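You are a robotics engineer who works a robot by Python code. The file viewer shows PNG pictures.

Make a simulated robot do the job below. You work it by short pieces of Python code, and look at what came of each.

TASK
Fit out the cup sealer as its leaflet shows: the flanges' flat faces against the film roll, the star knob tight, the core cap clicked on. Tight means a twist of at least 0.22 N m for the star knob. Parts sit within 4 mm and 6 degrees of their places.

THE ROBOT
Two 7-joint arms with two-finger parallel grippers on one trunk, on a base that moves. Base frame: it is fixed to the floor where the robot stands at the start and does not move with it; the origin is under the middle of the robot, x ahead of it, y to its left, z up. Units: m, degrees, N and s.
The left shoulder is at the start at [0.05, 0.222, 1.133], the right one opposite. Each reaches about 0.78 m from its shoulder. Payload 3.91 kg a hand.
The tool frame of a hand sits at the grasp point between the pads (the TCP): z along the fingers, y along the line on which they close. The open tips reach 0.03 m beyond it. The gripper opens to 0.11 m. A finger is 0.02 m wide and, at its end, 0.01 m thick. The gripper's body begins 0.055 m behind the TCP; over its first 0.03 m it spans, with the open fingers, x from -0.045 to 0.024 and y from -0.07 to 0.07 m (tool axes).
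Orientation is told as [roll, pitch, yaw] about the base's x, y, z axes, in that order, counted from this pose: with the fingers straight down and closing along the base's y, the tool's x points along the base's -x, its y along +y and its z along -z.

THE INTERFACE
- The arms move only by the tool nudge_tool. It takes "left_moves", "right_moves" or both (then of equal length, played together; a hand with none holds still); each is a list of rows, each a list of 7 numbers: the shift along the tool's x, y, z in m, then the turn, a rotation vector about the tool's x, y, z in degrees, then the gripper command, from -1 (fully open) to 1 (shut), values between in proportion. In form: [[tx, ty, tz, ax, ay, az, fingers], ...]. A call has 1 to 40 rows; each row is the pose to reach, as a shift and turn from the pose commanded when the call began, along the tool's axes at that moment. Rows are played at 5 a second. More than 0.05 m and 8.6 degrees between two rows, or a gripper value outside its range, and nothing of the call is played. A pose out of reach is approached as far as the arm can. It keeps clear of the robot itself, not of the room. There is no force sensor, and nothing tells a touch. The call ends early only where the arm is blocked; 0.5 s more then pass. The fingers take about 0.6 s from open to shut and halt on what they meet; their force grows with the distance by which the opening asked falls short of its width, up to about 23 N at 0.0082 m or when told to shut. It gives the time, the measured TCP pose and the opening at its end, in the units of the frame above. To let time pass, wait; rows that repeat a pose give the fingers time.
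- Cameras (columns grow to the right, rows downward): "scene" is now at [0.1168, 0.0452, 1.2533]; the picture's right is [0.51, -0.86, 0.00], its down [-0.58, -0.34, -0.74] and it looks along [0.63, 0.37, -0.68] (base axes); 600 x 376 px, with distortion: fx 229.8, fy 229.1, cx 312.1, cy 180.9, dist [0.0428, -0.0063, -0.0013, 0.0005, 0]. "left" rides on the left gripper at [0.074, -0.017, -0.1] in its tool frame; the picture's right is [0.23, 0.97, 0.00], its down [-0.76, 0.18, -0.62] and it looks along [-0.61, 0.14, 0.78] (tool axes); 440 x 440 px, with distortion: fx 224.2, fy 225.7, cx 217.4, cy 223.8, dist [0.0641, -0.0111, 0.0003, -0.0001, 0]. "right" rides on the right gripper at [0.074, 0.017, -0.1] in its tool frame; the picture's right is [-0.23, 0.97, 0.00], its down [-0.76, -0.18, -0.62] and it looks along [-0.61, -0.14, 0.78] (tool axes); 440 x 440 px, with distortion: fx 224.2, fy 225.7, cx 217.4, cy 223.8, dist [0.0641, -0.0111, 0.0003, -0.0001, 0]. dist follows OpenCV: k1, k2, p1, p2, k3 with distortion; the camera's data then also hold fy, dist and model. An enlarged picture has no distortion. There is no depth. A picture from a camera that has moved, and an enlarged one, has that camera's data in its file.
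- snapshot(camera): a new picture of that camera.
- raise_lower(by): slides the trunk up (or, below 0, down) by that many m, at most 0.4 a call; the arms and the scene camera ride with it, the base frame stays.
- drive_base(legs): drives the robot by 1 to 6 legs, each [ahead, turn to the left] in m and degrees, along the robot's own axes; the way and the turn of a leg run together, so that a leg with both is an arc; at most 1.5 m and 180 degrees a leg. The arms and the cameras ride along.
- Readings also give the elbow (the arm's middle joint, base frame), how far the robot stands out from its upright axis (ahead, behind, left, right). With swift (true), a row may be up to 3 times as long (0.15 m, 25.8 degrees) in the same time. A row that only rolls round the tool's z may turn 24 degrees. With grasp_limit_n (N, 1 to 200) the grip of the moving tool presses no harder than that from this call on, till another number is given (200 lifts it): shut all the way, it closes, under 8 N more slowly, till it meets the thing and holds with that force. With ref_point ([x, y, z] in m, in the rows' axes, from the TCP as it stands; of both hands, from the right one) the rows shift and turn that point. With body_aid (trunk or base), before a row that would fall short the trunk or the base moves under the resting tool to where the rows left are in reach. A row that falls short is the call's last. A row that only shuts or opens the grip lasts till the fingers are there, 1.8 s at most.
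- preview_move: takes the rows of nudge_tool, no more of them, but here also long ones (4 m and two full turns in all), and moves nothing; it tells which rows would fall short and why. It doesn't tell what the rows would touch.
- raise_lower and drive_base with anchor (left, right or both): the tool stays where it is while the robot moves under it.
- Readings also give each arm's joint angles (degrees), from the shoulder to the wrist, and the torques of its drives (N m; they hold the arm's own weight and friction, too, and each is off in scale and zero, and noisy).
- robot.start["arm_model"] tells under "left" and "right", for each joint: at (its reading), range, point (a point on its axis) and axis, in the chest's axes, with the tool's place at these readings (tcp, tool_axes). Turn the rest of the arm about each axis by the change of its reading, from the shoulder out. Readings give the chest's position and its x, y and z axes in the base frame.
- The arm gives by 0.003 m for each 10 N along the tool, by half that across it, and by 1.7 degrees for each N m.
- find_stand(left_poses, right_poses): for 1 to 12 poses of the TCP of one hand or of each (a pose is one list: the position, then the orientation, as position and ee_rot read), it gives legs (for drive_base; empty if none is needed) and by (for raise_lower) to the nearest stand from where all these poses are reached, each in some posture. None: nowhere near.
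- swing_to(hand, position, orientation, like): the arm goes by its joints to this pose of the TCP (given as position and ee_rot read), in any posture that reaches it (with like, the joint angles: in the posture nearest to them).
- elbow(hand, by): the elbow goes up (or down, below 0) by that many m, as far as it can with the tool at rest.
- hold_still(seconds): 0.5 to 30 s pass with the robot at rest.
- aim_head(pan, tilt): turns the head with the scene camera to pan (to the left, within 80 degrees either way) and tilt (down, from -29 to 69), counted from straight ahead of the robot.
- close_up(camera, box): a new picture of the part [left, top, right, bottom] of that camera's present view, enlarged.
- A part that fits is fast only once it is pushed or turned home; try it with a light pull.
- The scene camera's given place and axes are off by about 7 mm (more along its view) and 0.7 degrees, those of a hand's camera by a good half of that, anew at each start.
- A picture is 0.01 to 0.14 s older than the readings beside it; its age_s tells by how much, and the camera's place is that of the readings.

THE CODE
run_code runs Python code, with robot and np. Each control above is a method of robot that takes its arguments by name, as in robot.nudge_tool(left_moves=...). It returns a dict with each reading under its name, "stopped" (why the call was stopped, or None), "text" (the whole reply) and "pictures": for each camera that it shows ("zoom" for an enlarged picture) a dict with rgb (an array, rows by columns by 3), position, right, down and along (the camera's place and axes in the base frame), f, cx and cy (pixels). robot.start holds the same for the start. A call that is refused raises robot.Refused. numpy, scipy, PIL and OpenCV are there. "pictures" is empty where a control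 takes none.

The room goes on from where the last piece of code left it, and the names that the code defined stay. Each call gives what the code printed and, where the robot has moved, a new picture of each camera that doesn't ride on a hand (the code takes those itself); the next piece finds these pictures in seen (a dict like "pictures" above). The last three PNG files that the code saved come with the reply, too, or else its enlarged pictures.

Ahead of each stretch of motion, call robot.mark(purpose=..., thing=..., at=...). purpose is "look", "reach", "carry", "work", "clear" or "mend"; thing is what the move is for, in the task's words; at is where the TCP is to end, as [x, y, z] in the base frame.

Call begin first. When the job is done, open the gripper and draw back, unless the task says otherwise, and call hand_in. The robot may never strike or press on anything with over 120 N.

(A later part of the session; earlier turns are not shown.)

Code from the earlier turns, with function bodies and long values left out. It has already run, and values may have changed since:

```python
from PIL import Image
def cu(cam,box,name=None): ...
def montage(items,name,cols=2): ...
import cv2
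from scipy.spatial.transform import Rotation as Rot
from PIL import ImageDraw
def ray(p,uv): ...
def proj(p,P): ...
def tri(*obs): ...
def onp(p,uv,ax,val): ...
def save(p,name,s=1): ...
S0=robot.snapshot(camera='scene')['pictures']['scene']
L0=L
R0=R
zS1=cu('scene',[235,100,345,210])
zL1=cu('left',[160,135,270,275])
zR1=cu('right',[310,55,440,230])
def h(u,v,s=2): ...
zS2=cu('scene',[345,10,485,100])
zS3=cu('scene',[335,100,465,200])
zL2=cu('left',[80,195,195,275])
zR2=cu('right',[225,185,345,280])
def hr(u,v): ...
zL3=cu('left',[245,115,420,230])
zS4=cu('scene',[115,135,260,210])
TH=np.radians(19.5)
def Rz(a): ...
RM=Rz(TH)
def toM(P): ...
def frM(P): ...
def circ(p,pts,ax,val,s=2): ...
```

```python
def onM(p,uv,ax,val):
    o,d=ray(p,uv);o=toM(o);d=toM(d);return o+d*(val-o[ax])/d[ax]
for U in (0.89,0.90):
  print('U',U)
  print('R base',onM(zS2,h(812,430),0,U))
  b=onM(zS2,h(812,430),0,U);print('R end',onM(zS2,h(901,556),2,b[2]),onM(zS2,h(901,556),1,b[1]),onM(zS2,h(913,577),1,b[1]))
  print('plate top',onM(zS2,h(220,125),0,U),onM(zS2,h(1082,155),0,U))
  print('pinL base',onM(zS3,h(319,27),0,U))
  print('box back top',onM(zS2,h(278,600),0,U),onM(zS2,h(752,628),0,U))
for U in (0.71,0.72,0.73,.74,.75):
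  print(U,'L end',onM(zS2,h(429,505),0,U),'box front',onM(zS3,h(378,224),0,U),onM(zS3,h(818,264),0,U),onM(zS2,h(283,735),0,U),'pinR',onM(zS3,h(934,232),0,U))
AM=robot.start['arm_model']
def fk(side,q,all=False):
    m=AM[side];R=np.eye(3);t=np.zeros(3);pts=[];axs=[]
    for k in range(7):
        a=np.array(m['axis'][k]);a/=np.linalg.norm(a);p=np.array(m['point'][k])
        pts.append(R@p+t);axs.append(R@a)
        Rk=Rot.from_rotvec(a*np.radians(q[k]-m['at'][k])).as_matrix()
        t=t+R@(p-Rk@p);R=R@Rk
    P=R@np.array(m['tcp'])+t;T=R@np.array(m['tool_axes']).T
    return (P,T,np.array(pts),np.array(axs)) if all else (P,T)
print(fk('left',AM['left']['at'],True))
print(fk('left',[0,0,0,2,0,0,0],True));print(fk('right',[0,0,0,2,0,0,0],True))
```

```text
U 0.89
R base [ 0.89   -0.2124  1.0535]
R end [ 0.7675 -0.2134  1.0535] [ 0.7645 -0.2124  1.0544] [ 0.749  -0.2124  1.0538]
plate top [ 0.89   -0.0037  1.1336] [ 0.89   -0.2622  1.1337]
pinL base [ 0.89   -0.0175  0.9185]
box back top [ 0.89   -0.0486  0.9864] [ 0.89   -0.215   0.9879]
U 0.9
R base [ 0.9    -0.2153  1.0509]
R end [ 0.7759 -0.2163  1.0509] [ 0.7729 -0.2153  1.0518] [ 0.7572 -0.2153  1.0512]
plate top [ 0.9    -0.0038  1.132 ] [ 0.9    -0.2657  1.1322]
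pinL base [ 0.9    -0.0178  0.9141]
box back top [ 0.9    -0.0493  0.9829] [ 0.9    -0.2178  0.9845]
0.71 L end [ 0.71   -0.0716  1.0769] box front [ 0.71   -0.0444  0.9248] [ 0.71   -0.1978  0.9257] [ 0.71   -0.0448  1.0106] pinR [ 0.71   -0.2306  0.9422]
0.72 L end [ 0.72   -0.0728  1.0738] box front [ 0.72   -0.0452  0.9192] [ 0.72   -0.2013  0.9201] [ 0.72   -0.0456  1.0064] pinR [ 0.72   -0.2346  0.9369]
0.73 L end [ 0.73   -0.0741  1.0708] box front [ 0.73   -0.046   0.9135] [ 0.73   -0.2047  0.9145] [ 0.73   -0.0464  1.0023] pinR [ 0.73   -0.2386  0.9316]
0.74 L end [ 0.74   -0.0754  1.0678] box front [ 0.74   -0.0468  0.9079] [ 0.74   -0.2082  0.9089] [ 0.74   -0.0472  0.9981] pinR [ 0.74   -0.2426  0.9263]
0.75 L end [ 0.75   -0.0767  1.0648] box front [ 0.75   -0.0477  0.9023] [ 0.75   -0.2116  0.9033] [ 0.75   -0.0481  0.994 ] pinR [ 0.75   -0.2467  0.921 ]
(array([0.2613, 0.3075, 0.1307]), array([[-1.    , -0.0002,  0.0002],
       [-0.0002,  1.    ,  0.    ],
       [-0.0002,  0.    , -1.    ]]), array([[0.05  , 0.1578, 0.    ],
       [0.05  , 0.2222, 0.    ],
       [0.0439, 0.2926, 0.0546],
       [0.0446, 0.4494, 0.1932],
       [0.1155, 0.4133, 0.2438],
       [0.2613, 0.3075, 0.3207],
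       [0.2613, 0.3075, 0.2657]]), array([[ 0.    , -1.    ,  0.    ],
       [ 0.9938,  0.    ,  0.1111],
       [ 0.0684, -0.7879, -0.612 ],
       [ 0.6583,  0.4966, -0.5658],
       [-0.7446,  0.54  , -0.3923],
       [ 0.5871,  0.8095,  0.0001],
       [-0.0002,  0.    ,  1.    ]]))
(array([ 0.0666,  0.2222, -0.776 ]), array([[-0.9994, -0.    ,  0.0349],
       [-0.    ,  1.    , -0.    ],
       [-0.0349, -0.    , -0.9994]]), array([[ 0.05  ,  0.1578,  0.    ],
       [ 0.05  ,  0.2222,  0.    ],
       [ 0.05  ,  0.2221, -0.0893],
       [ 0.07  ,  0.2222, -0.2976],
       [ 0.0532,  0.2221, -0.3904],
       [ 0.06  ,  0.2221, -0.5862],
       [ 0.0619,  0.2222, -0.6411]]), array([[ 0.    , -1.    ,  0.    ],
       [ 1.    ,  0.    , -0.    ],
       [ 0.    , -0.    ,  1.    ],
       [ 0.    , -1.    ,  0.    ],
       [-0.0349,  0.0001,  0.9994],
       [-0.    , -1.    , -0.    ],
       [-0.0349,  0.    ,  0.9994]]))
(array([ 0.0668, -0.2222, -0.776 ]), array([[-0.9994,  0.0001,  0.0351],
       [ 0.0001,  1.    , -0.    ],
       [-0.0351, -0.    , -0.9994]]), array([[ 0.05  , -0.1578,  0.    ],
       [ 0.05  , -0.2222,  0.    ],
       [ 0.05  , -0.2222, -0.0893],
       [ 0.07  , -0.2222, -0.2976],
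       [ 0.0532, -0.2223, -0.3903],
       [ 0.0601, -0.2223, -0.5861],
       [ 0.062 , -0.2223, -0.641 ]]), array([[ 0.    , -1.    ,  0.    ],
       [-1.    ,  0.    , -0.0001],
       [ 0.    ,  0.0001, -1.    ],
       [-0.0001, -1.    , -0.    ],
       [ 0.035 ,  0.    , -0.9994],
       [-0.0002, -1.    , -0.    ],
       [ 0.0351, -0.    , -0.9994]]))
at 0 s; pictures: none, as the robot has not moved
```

```python
from scipy.optimize import least_squares
def ik(side,P,T,q0,w=0.002,qref=None):
    rg=np.array(AM[side]['range']);qref=np.array(q0 if qref is None else qref,float)
    def res(q):
        p,t=fk(side,q)
        return np.r_[(p-P)*100,Rot.from_matrix(t@T.T).as_rotvec()*20,w*(q-qref)]
    r=least_squares(res,np.clip(q0,rg[:,0]+1.01,rg[:,1]-1.01),bounds=(rg[:,0]+1,rg[:,1]-1),max_nfev=60)
    return r.x,np.linalg.norm(r.fun[:3])/100,np.degrees(np.linalg.norm(r.fun[3:6])/20)
def frame(z,x):
    z=np.array(z,float);z/=np.linalg.norm(z);x=np.array(x,float);x=x-z*(x@z);x/=np.linalg.norm(x)
    return np.c_[x,np.cross(z,x),z]
DOWN=frame([0,0,-1],[-1,0,0])
cands=[('right','ring pick',[.538,.157,.845],DOWN),('right','ring put',[.699,-.186,.868],DOWN),
('right','rollR pick',[.657,.067,.94],DOWN),('right','rollR pre',[.61,-.248,.92],frame([1,0,0],[0,-1,0])),('right','rollR pre b',[.61,-.248,.92],frame([1,0,0],[0,0,-1])),
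('left','rollL pick',[.657,.13,.94],DOWN),('left','rollL pre up',[.61,-.018,.92],frame([1,0,0],[0,0,1])),('left','rollL pre left',[.61,-.018,.92],frame([1,0,0],[0,1,0])),
('left','roll pre',[.58,-.074,1.07],frame([1,0,0],[0,0,-1])),('left','roll pre l',[.58,-.074,1.07],frame([1,0,0],[0,1,0])),('left','roll pick',[.694,.226,.92],DOWN),('left','knob',[.55,.61,.835],DOWN),
('left','core',[.752,.114,.935],DOWN),('left','core pre',[.61,-.212,1.054],frame([1,0,0],[0,0,-1])),('left','core in',[.76,-.212,1.054],frame([1,0,0],[0,0,-1])),
('right','flange in',[.77,-.11,1.11],frame([0,.7,-.7],[0,-1,-1])),('right','cap',[.73,-.212,1.054],frame([1,0,0],[0,0,-1]))]
for ub in (0.15,0.18):
  print(ub)
  for s,n,P,T in cands:
    q,e,er=ik(s,np.array(P)-[ub,0,1.133],T,[30,30,0,80,0,-30,0],w=0.0005)
    print(s,n,q.round(0),round(e,4),round(er,1),'elbow',(fk(s,q,True)[2][3]+[ub,0,1.133]).round(2))
```

```text
0.15
right ring pick [  57.  -19.  -68.   64.   47. -102.   72.] 0.0 0.0 elbow [ 0.44 -0.11  0.99]
right ring put [  51.   11.  -25.   69.   29. -113.   20.] 0.0 0.0 elbow [ 0.44 -0.27  0.96]
right rollR pick [  71.  -12.  -53.   54.   49. -108.   53.] 0.0 0.0 elbow [ 0.48 -0.14  1.05]
right rollR pre [-12.  32. -14. 125. -43. -31. -23.] 0.0 0.0 elbow [ 0.17 -0.38  0.88]
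right rollR pre b [-15.   7.   2. 125.  -0. -20.   7.] 0.0 0.0 elbow [ 0.14 -0.26  0.84]
left rollL pick [  64.   21.  -50.   83.   60. -114.   47.] 0.0 0.0 elbow [0.46 0.31 1.02]
left rollL pre up [  16.    5.  -60.  105.  -64.  -65. -110.] 0.0 0.0 elbow [0.29 0.23 0.85]
left rollL pre left [  9.   0. -53. 105. -69. -57. -24.] 0.0 0.0 elbow [0.26 0.21 0.84]
left roll pre [ 14. -21. -55. 113. -65. -68.  37.] 0.0 0.0 elbow [0.28 0.1  0.87]
left roll pre l [ 29. -12. -63. 113. -56. -84. -43.] 0.0 0.0 elbow [0.35 0.14 0.89]
left roll pick [  59.   24.  -37.   73.   48. -114.   26.] 0.0 0.0 elbow [0.45 0.33 1.01]
left knob [ 30.  60. -10.  57.  56. -95. -24.] 0.0 0.0 elbow [0.29 0.48 1.01]
left core [  73.    0.  -35.   41.   35. -106.   23.] 0.0 0.0 elbow [0.49 0.21 1.06]
left core pre [ 70. -22. -90.  79. -20. -97.  86.] 0.0091 2.5 elbow [0.45 0.09 1.04]
left core in [ 78. -22. -90.  51. -12. -69.  94.] 0.0197 4.9 elbow [0.46 0.09 1.08]
right flange in [  89.    3.   -4.   24.   52. -107.  -74.] 0.0 0.0 elbow [ 0.5  -0.24  1.15]
right cap [ 21.   6.  -6. 115.  -5. -46.  12.] 0.0 0.0 elbow [ 0.33 -0.25  0.86]
0.18
right ring pick [  54.  -18.  -69.   72.   45. -105.   76.] 0.0001 0.0 elbow [ 0.46 -0.11  0.97]
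right ring put [  48.   18.  -31.   79.   38. -114.   28.] 0.0 0.0 elbow [ 0.46 -0.3   0.96]
right rollR pick [  66.  -11.  -51.   65.   46. -114.   57.] 0.0 0.0 elbow [ 0.5  -0.15  1.03]
right rollR pre [-20.  31. -11. 129. -45. -29. -23.] 0.0 0.0 elbow [ 0.16 -0.37  0.88]
right rollR pre b [-22.   6.   3. 129.   0. -18.   7.] 0.0 0.0 elbow [ 0.14 -0.26  0.85]
left rollL pick [  64.   25.  -53.   92.   65. -114.   53.] 0.0 0.0 elbow [0.48 0.33 1.02]
left rollL pre up [  12.    6.  -62.  109.  -68.  -67. -111.] 0.0 0.0 elbow [0.3  0.23 0.84]
left rollL pre left [  3.   0. -54. 109. -73. -57. -25.] 0.0 0.0 elbow [0.26 0.21 0.84]
left roll pre [ 11. -20. -60. 116. -68. -72.  37.] 0.0 0.0 elbow [0.29 0.1  0.87]
left roll pre l [ 25. -13. -66. 116. -60. -86. -45.] 0.0 0.0 elbow [0.36 0.14 0.88]
left roll pick [  57.   30.  -41.   83.   55. -114.   33.] 0.0 0.0 elbow [0.46 0.36 1.  ]
left knob [ 17.  65.  -3.  66.  62. -93. -21.] 0.0 0.0 elbow [0.29 0.49 1.02]
left core [  65.    3.  -32.   57.   34. -114.   27.] 0.0 0.0 elbow [0.51 0.23 1.02]
left core pre [  67.  -22.  -90.   84.  -23. -102.   84.] 0.0116 3.1 elbow [0.48 0.09 1.03]
left core in [ 77. -22. -90.  57. -13. -75.  93.] 0.0142 3.7 elbow [0.49 0.09 1.07]
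right flange in [  79.    9.  -16.   48.   70. -109.  -60.] 0.0 0.0 elbow [ 0.52 -0.27  1.1 ]
right cap [ 17.   7.  -6. 122.  -5. -49.  12.] 0.0 0.0 elbow [ 0.33 -0.26  0.86]
at 0 s; pictures: none, as the robot has not moved
```

```python
a=cu('left',[100,0,340,140]);b=cu('right',[80,0,320,140])
montage([a['rgb'],b['rgb']],'a.png')
print(robot.find_stand(left_poses=[[*frM([.694,.226,.92]),0,0,19.5],[*frM([.55,.61,.835]),0,0,40],[*frM([.58,-.074,1.07]),0,-89,19.5]],right_poses=[[*frM([.657,.067,.94]),0,0,30],[*frM([.61,-.248,.92]),0,-89,19.5]])['text'])
```

```text
legs: [[0.0, 45.0], [0.2121, 0.0], [0.0, -30.0]]
by: 0.0
at 0 s; pictures: scene, a.png
```

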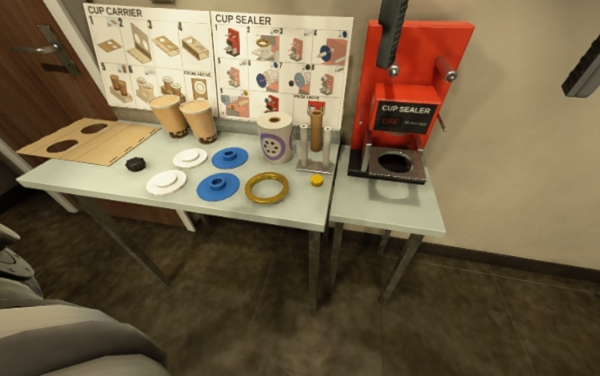

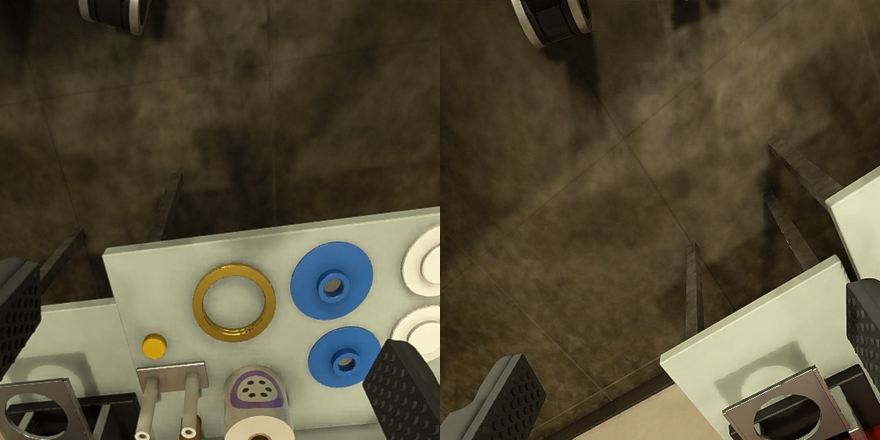

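```python
robot.mark(purpose='reach',thing='ring and cup sealer',at=frM([0.51,0.04,1.21]).tolist())
r=robot.drive_base(legs=[[0.04,19.5],[0.13,0]]);print(r['text'])
robot.mark(purpose='look',thing='cup sealer and its parts',at=r['right_position'])
r=robot.aim_head(pan=10,tilt=40);print(r['text'])
ST=r
print(toM(r['left_position']),toM(r['right_position']),toM(r['chest position']))
L1=robot.snapshot(camera='left')['pictures']['left']; R1=robot.snapshot(camera='right')['pictures']['right']
def up(p,s=2): return np.array(Image.fromarray(p['rgb']).resize((int(p['rgb'].shape[1]*s),int(p['rgb'].shape[0]*s)),Image.LANCZOS))
montage([up(L1),up(R1)],'a.png')
```

```text
time: 2.8
left_position: [0.3045, 0.4282, 1.2635]
left_ee_rot: [0.0, 0.0, 19.7]
left_gripper_width: 0.11
left_joint angles: [6.4, 128.0, 36.2, 103.7, -38.0, 113.2, -144.0]
left_joint torques: [5.15, 5.73, 2.24, -4.93, 0.06, -0.02, 0.04]
left_elbow: [0.0527, 0.4899, 1.3265]
right_position: [0.4641, 0.204, 1.2094]
right_ee_rot: [0.0, 0.1, 19.4]
right_gripper_width: 0.1101
right_joint angles: [116.1, 1.8, -67.7, 79.9, 114.1, -115.2, 88.7]
right_joint torques: [11.06, 2.13, 6.04, -0.96, 0.03, 0.03, -0.14]
right_elbow: [0.5298, -0.0466, 1.2702]
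trunk travel left (down, up): [-0.375, 0.107]
robot x, y, heading: [0.1594, 0.0527, 19.5]
stands out: [0.39, 0.293, 0.524, 0.293]
chest position: [0.1601, 0.0494, 1.1329]
chest axes: [[0.9423, 0.3347, 0.0003], [-0.3347, 0.9423, 0.0], [-0.0003, -0.0001, 1.0]]
head pan, tilt: [30.5, 42.7]
time: 4.0
left_position: [0.304, 0.4271, 1.2641]
left_ee_rot: [0.0, 0.0, 19.7]
left_gripper_width: 0.11
left_joint angles: [6.4, 127.9, 36.2, 103.7, -38.0, 113.1, -144.0]
left_joint torques: [5.19, 6.24, 2.19, -5.03, 0.07, -0.03, 0.04]
left_elbow: [0.0527, 0.4899, 1.3265]
right_position: [0.4654, 0.2039, 1.2123]
right_ee_rot: [0.0, 0.1, 19.4]
right_gripper_width: 0.1101
right_joint angles: [116.1, 1.8, -67.7, 79.9, 114.1, -115.2, 88.7]
right_joint torques: [11.35, 1.21, 5.61, -0.96, 0.05, 0.06, -0.09]
right_elbow: [0.5298, -0.0466, 1.2702]
trunk travel left (down, up): [-0.375, 0.107]
robot x, y, heading: [0.1598, 0.0528, 19.5]
stands out: [0.39, 0.293, 0.524, 0.293]
chest position: [0.1615, 0.0494, 1.1343]
chest axes: [[0.9423, 0.3347, 0.0], [-0.3347, 0.9423, 0.0], [0.0, 0.0, 1.0]]
head pan, tilt: [10.1, 40.0]
[0.4291 0.3011 1.2641] [0.5068 0.0369 1.2123] [ 0.1687 -0.0073  1.1343]
at 4 s; pictures: scene, a.png
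```

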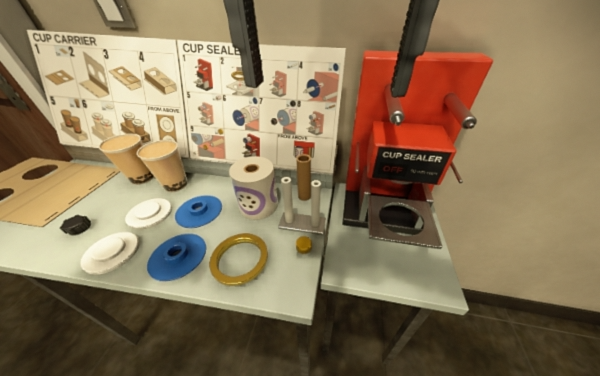

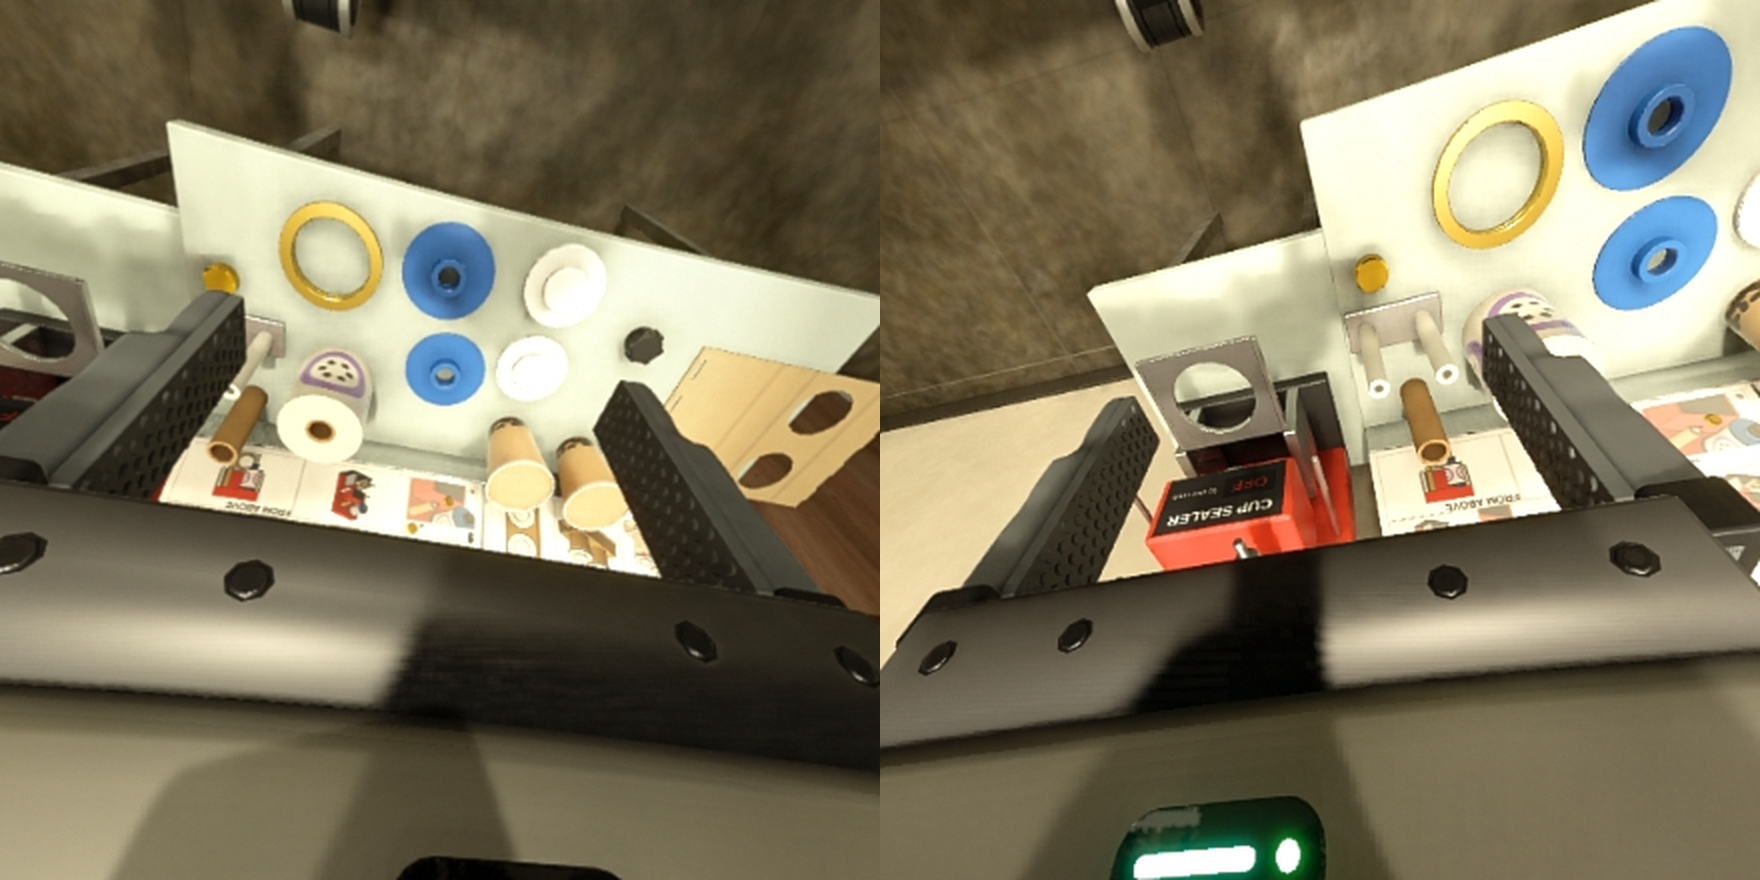

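```python
from scipy.ndimage import map_coordinates,gaussian_filter
import copy
def Mpic(p):
    q=dict(p)
    for k in ('position','right','down','along'): q[k]=toM(np.array(p[k],float))
    return q
SHOTS=[];OBS=[]
def shot_of(p,cam):
    key=(cam,tuple(np.round(p['position'],5)),tuple(np.round(p['along'],5)))
    for i,s in enumerate(SHOTS):
        if s['key']==key: return i
    R=np.c_[p['right'],p['down'],p['along']];U,_,V=np.linalg.svd(R)
    SHOTS.append(dict(key=key,cam=cam,p=np.array(p['position']),R=U@V,d=np.zeros(6)));return len(SHOTS)-1
CAL={c:np.zeros(6) for c in ('scene','left','right')}
def reg(p,cam):
    q=Mpic(p);q['cam']=cam;q['shot']=shot_of(q,cam);return q
def pose_of(s,cal=None,d=None):
    cal=CAL[s['cam']] if cal is None else cal;d=s['d'] if d is None else d
    return s['p']+s['R']@cal[:3]+d[:3], Rot.from_rotvec(d[3:]).as_matrix()@s['R']@Rot.from_rotvec(cal[3:]).as_matrix()
def cor(q):
    P,R=pose_of(SHOTS[q['shot']]);o=dict(q);o.update(position=P,right=R[:,0],down=R[:,1],along=R[:,2]);return o
def snap(cam): return reg(robot.snapshot(camera=cam)['pictures'][cam],cam)
def zoomat(cam,P,half=None,base=None):
    b=base or snap(cam);u,v=proj(cor(b),np.array(P,float))[0]
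    H,W=b['rgb'].shape[:2]
    if half is None: half=50 if cam=='scene' else 37
    hv=half*H/W
    u=np.clip(u,half,W-half);v=np.clip(v,hv,H-hv)
    return reg(robot.close_up(camera=cam,box=[int(round(u-half)),int(round(v-hv)),int(round(u+half)),int(round(v+hv))])['pictures']['zoom'],cam)
def basis(n):
    n=np.array(n,float);n/=np.linalg.norm(n);a=np.cross(n,[0,0,1.] if abs(n[2])<.9 else [1.,0,0]);a/=np.linalg.norm(a);return a,np.cross(n,a)
def cpts(C,n,r,N=90,arc=None):
    a,b=basis(n);t=np.linspace(0,2*np.pi,N,endpoint=False)
    return np.array(C)+r*(np.outer(np.cos(t),a)+np.outer(np.sin(t),b))
def fitc(q,C,n,r,search=(3,2),coarse=25,sign=0,rs=0.08,mask=None):
    """fit a circle of known normal; returns center uv, 3D center (in the plane), radius, edge pts"""
    p=cor(q);img=gaussian_filter(np.sqrt(p['rgb'].astype(float)),(0.8,0.8,0));a,b=basis(n);C=np.array(C,float)
    H,W=img.shape[:2]
    def samp(X): return np.stack([map_coordinates(img[...,k],[X[...,1],X[...,0]],order=1,mode='nearest') for k in range(3)],-1)
    def geo(C,r):
        X=proj(p,cpts(C,n,r));T=np.roll(X,-1,0)-np.roll(X,1,0);Nn=np.c_[T[:,1],-T[:,0]];Nn/=np.linalg.norm(Nn,axis=1)[:,None]
        if ((X-X.mean(0))*Nn).sum()<0:Nn=-Nn
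        return X,Nn
    def strength(A,B):
        d=A-B
        return np.linalg.norm(d,axis=-1) if sign==0 else np.maximum(sign*d.sum(-1)/1.7,0)
    if coarse:
        best=(-1,)
        g=np.arange(-coarse,coarse+.1,1.5);G=np.stack(np.meshgrid(g,g),-1).reshape(-1,1,2)
        for s in np.linspace(1-rs,1+rs,7):
            X,Nn=geo(C,r*s);X=X[::2];Nn=Nn[::2]
            sc=np.sqrt(strength(samp(X+G+1.2*Nn),samp(X+G-1.2*Nn))).mean(1);k=sc.argmax()
            if sc[k]>best[0]:best=(sc[k],s,G[k,0])
        r=r*best[1];o,d=ray(p,proj(p,C)[0]+best[2]);nn=np.array(n,float);C=o+d*((C-o)@nn)/(d@nn)
    for s in search:
        X,Nn=geo(C,r);t=np.arange(-s,s+.01,.125)
        Y=X[:,None]+t[None,:,None]*Nn[:,None]
        g=strength(samp(Y+.7*Nn[:,None]),samp(Y-.7*Nn[:,None]));k=g.argmax(1);E=Y[np.arange(len(X)),k];w=g.max(1)
        ok=(k>0)&(k<len(t)-1)&(E[:,0]>1)&(E[:,0]<W-2)&(E[:,1]>1)&(E[:,1]<H-2)&(w>0.25*np.median(w))
        if mask is not None: ok&=mask(E)
        f=lambda x:((proj(p,cpts(C+x[0]*a*1e-3+x[1]*b*1e-3,n,r+x[2]*1e-3))-E)*Nn).sum(1)[ok]
        x=least_squares(f,np.zeros(3),loss='cauchy',f_scale=.4,diff_step=None,x_scale=1).x
        C=C+x[0]*a*1e-3+x[1]*b*1e-3;r+=x[2]*1e-3
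    return dict(uv=proj(p,C)[0],C=C,r=r,curve=proj(p,cpts(C,n,r)),n=int(ok.sum()),q=q)
def draw(q,curves=(),pts=(),s=1,crop=None):
    im=Image.fromarray(q['rgb']).resize((int(q['rgb'].shape[1]*s),int(q['rgb'].shape[0]*s)),Image.LANCZOS);d=ImageDraw.Draw(im)
    for c in curves:
        for u,v in (np.array(c)+.5)*s-.5: d.point((round(u),round(v)),fill=(0,255,0));d.point((round(u)+1,round(v)),fill=(0,255,0))
    for u,v in (np.array(pts).reshape(-1,2)+.5)*s-.5: d.line((u-4,v,u+4,v),fill=(255,0,255));d.line((u,v-4,u,v+4),fill=(255,0,255))
    return np.array(im)
def addobs(name,q,uv,sig=1.0):
    o,d=ray(q,uv);c=np.array([d@q['right'],d@q['down'],d@q['along']])
    OBS[:]=[x for x in OBS if not(x[0]==name and x[1]==q['shot'])]
    OBS.append((name,q['shot'],c[:2]/c[2],sig/q['f']))
PT={}
Z=[0,0,1]
circles={'ring':([.538,.208,.821],.0445,0,60),'hubA':([.527,.3445,.82],.0134,0,None),'hubB':([.655,.372,.82],.0134,0,None),'roll':([.694,.2263,.935],.0493,0,60),
'rollerL':([.657,.131,.943],.0099,-1,None),'rollerR':([.656,.068,.944],.0099,-1,None),'core':([.751,.115,.938],.0172,0,None),'cap':([.594,.083,.82],.0182,0,None),'tray':([.699,-.135,.836],.051,0,60)}
Z1={}
B1={c:snap(c) for c in CAL}
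for c in CAL:
    ims=[]
    for n,(C,r,sg,half) in circles.items():
        q=zoomat(c,C,half,B1[c]);Z1[c,n]=q
        ims.append(draw(q,[proj(cor(q),cpts(C,Z,r))]))
    montage(ims,c+'.png',3)
```

```text
at 4 s; pictures: scene.png, left.png, right.png
```

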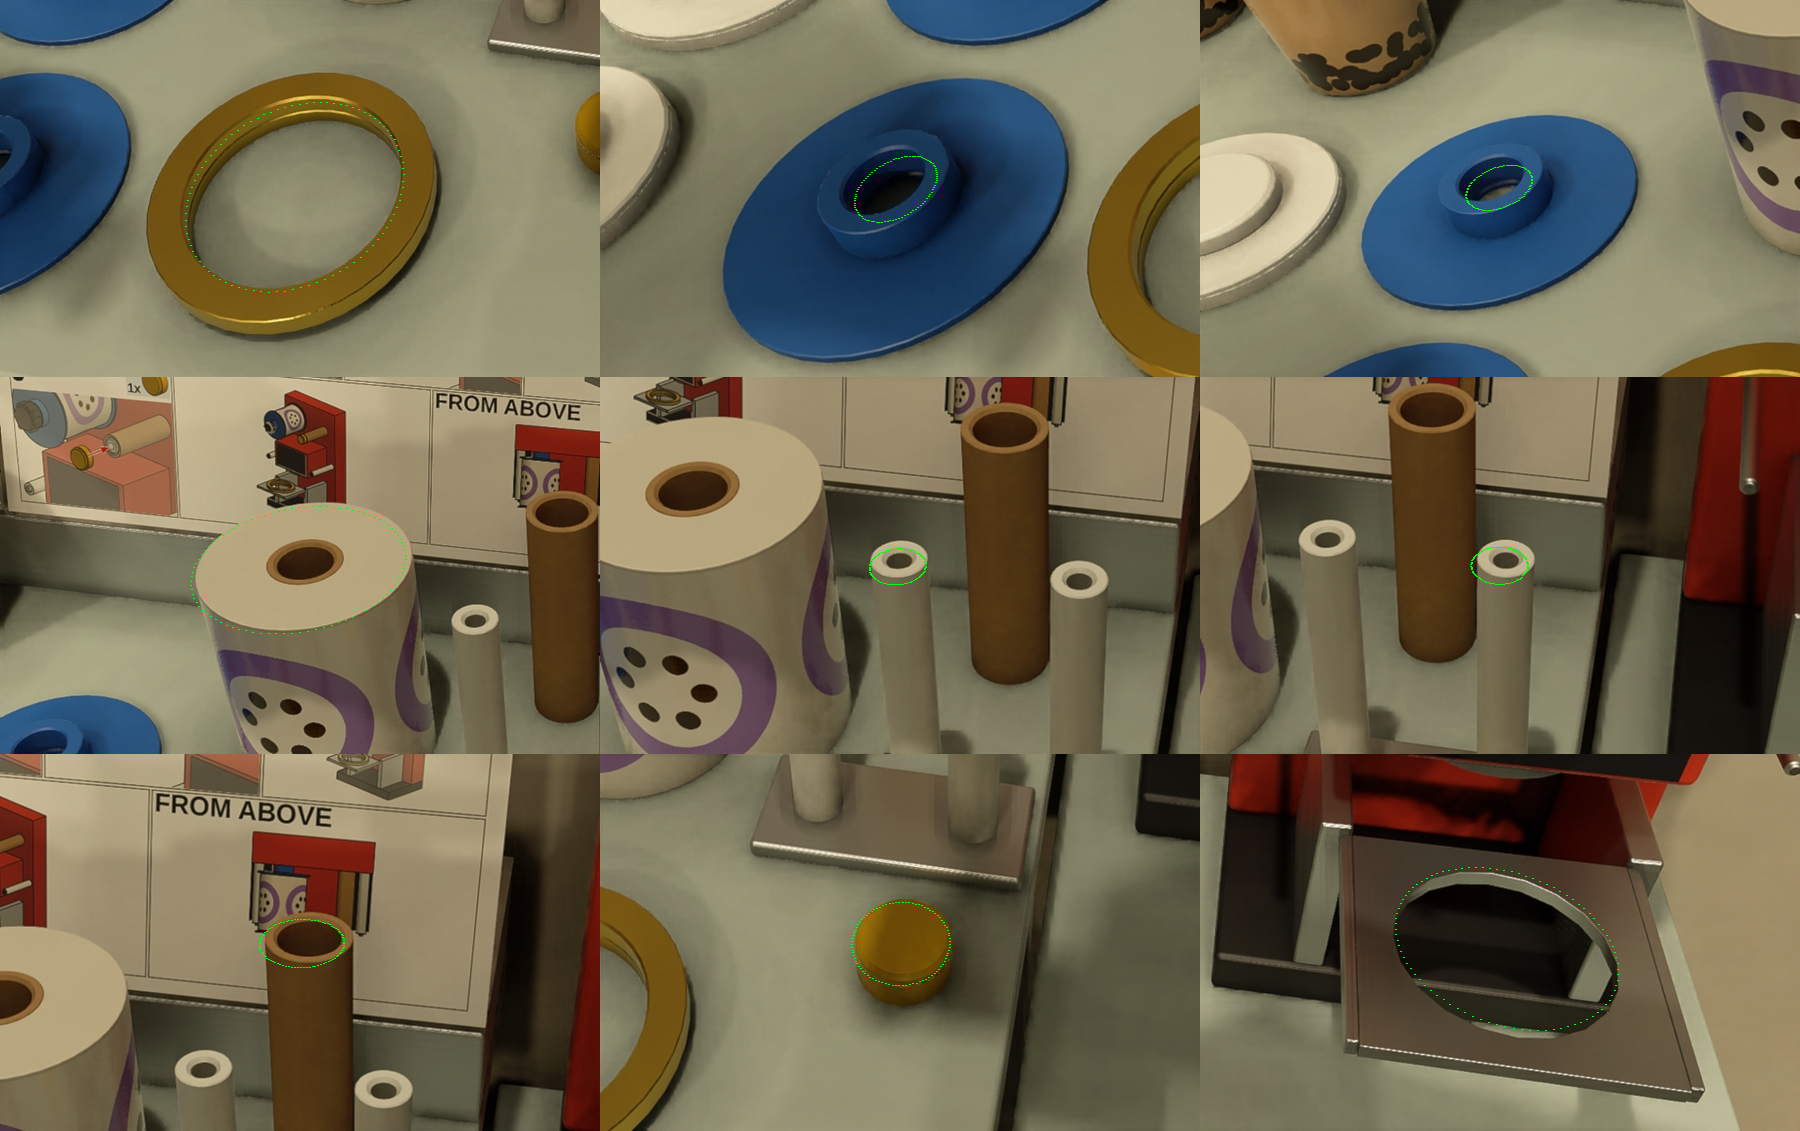

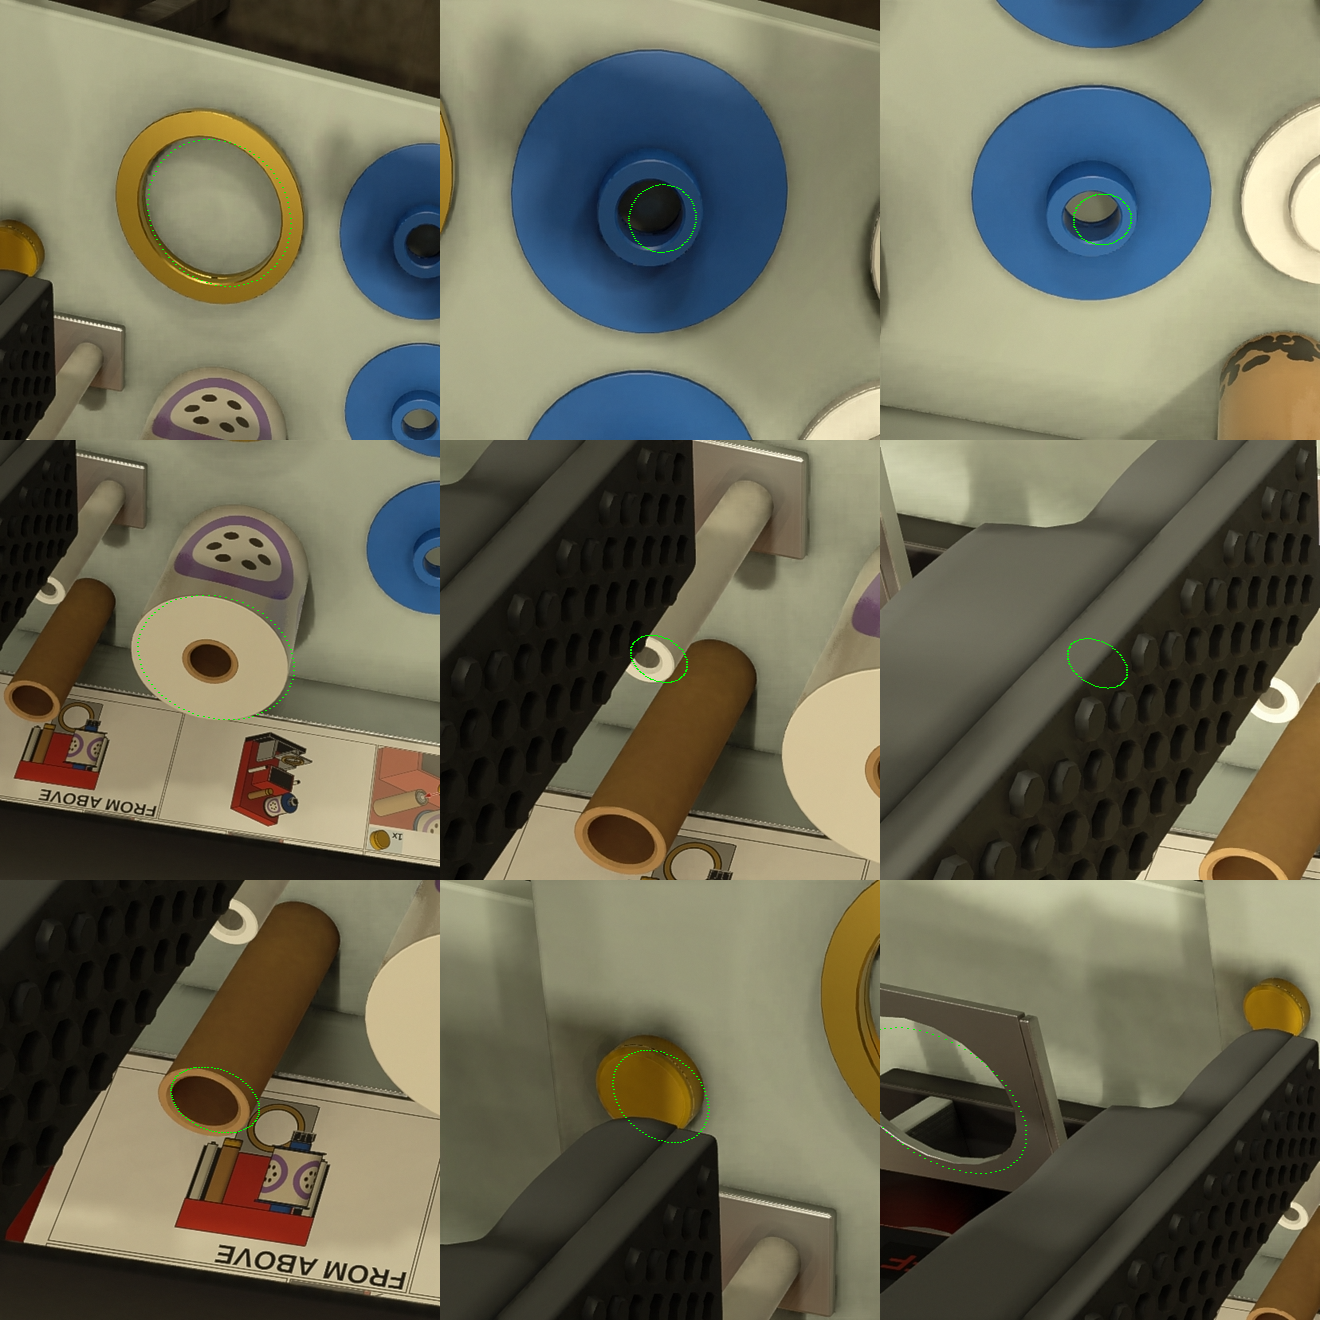

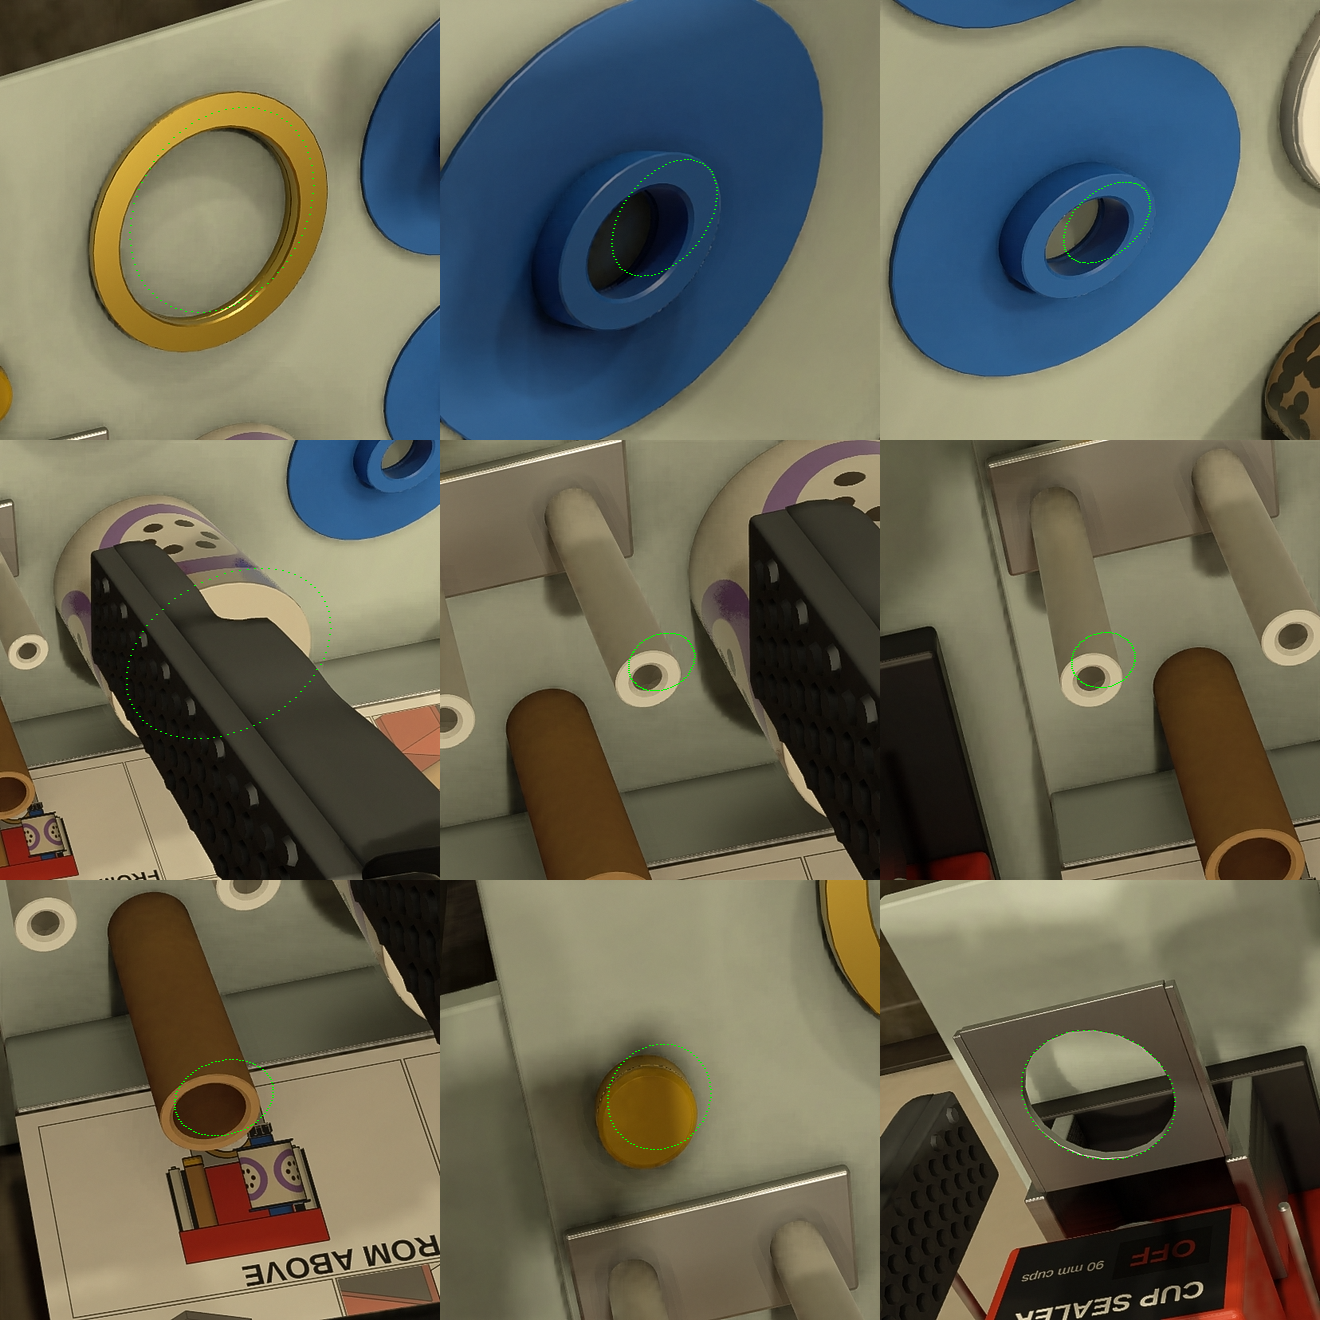

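```python
def onpl(q,uv,C,n):
    o,d=ray(cor(q),uv);n=np.array(n,float);return o+d*((np.array(C)-o)@n)/(d@n)
FITS=[]
def fit(name,q,uv,C,r,n=Z,coarse=4,sig=0.7,add=True,**k):
    C0=onpl(q,uv,C,n) if uv is not None else C
    f=fitc(q,C0,n,r,coarse=coarse,**k);f['name']=name;FITS.append(f)
    if add:addobs(name,q,f['uv'],sig)
    return f
def showfits(name,cols=6,size=300):
    ims=[]
    for f in FITS:
        c=f['curve'];m=(c.max(0)+c.min(0))/2;hw=(c.max(0)-c.min(0)).max()*.65
        s=size/(2*hw)
        A=np.array([[s,0,size/2-s*m[0]],[0,s,size/2-s*m[1]]]);im=Image.fromarray(cv2.warpAffine(f['q']['rgb'],A,(size,size),flags=cv2.INTER_CUBIC));d=ImageDraw.Draw(im)
        for u,v in c[::2]@A[:,:2].T+A[:,2]: d.ellipse((u-1,v-1,u+1,v+1),fill=(0,255,0))
        d.text((3,3),'%s %s D=%.1f'%(f['name'],f['q']['cam'],2000*f['r']),fill=(255,0,255));ims.append(np.array(im))
    montage(ims,name,min(cols,len(ims)));FITS.clear()
s1,l1,r1=reg(zS1,'scene'),reg(zL1,'left'),reg(zR1,'right');s2,s3,s4=[reg(z,'scene') for z in (zS2,zS3,zS4)];l2,l3,r2=reg(zL2,'left'),reg(zL3,'left'),reg(zR2,'right')
def t(c,n,u,v):
    W,H=(600,377) if c=='scene' else (440,440);return Z1[c,n],(u%W,v%H)
for q,uv in [(s1,h(441,591)),(l1,h(520,226)),(r1,h(668,245)),t('scene','ring',291,191),t('left','ring',209,208),t('right','ring',212,219)]:
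    fit('ring',q,uv,[.538,.208,.818],.0445,coarse=6,rs=.03)
for q,uv in [(s4,h(847,492)),(l3,h(184,367)),t('scene','hubA',896,208),t('left','hubA',649,192)]:
    fit('discA',q,uv,[.527,.3445,.803],.0565,coarse=8,rs=.03)
for q,uv in [(s4,h(945,250)),(l3,h(220,581)),t('scene','hubB',1500,207),t('left','hubB',1091,194),t('right','hubB',1066,213)]:
    fit('discB',q,uv,[.655,.372,.803],.0565,coarse=8,rs=.03)
for q,uv in [(s4,h(834,455)),(l3,h(188,386)),t('scene','hubA',885,179),t('left','hubA',650,213),t('right','hubA',640,240)]:
    fit('hubA',q,uv,[.527,.3445,.82],.0134,coarse=2,rs=.03,search=(2,1.5))
for q,uv in [(s1,h(494,133)),(l1,h(605,695)),t('scene','rollerL',692,489),t('left','roll',210,662)]:
    fit('roll',q,uv,[.694,.2263,.935],.017,coarse=2,rs=.03,search=(2,1.5))
for q,uv in [(s1,h(782,87)),(l1,h(361,812)),t('scene','core',309,937),t('left','core',204,1102),t('right','core',210,1110)]:
    fit('core',q,uv,[.751,.115,.938],.0172,coarse=2,rs=.03,search=(2,1.5))
for q,uv in [(s1,h(693,178)),(l1,h(365,662)),(r1,h(677,741)),t('scene','rollerL',899,559),t('right','rollerL',647,677)]:
    fit('rollerL',q,uv,[.657,.131,.943],.0098,coarse=2,rs=.03,search=(2,1.5))
for q,uv in [(s1,h(857,193)),(l1,h(208,677)),t('scene','rollerR',1505,559),t('right','rollerR',1091,679)]:
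    fit('rollerR',q,uv,[.657,.068,.943],.0098,coarse=2,rs=.03,search=(2,1.5))
for q,uv in [(s3,h(575,463)),(l2,h(306,419)),(r2,hr(1207,452)),t('scene','tray',1505,950),t('right','tray',1098,1096)]:
    fit('tray',q,uv,[.699,-.135,.836],.0505,coarse=5,rs=.02,sig=1.2)
showfits('a.png')
```

```text
at 4 s; pictures: none, as the robot has not moved
```

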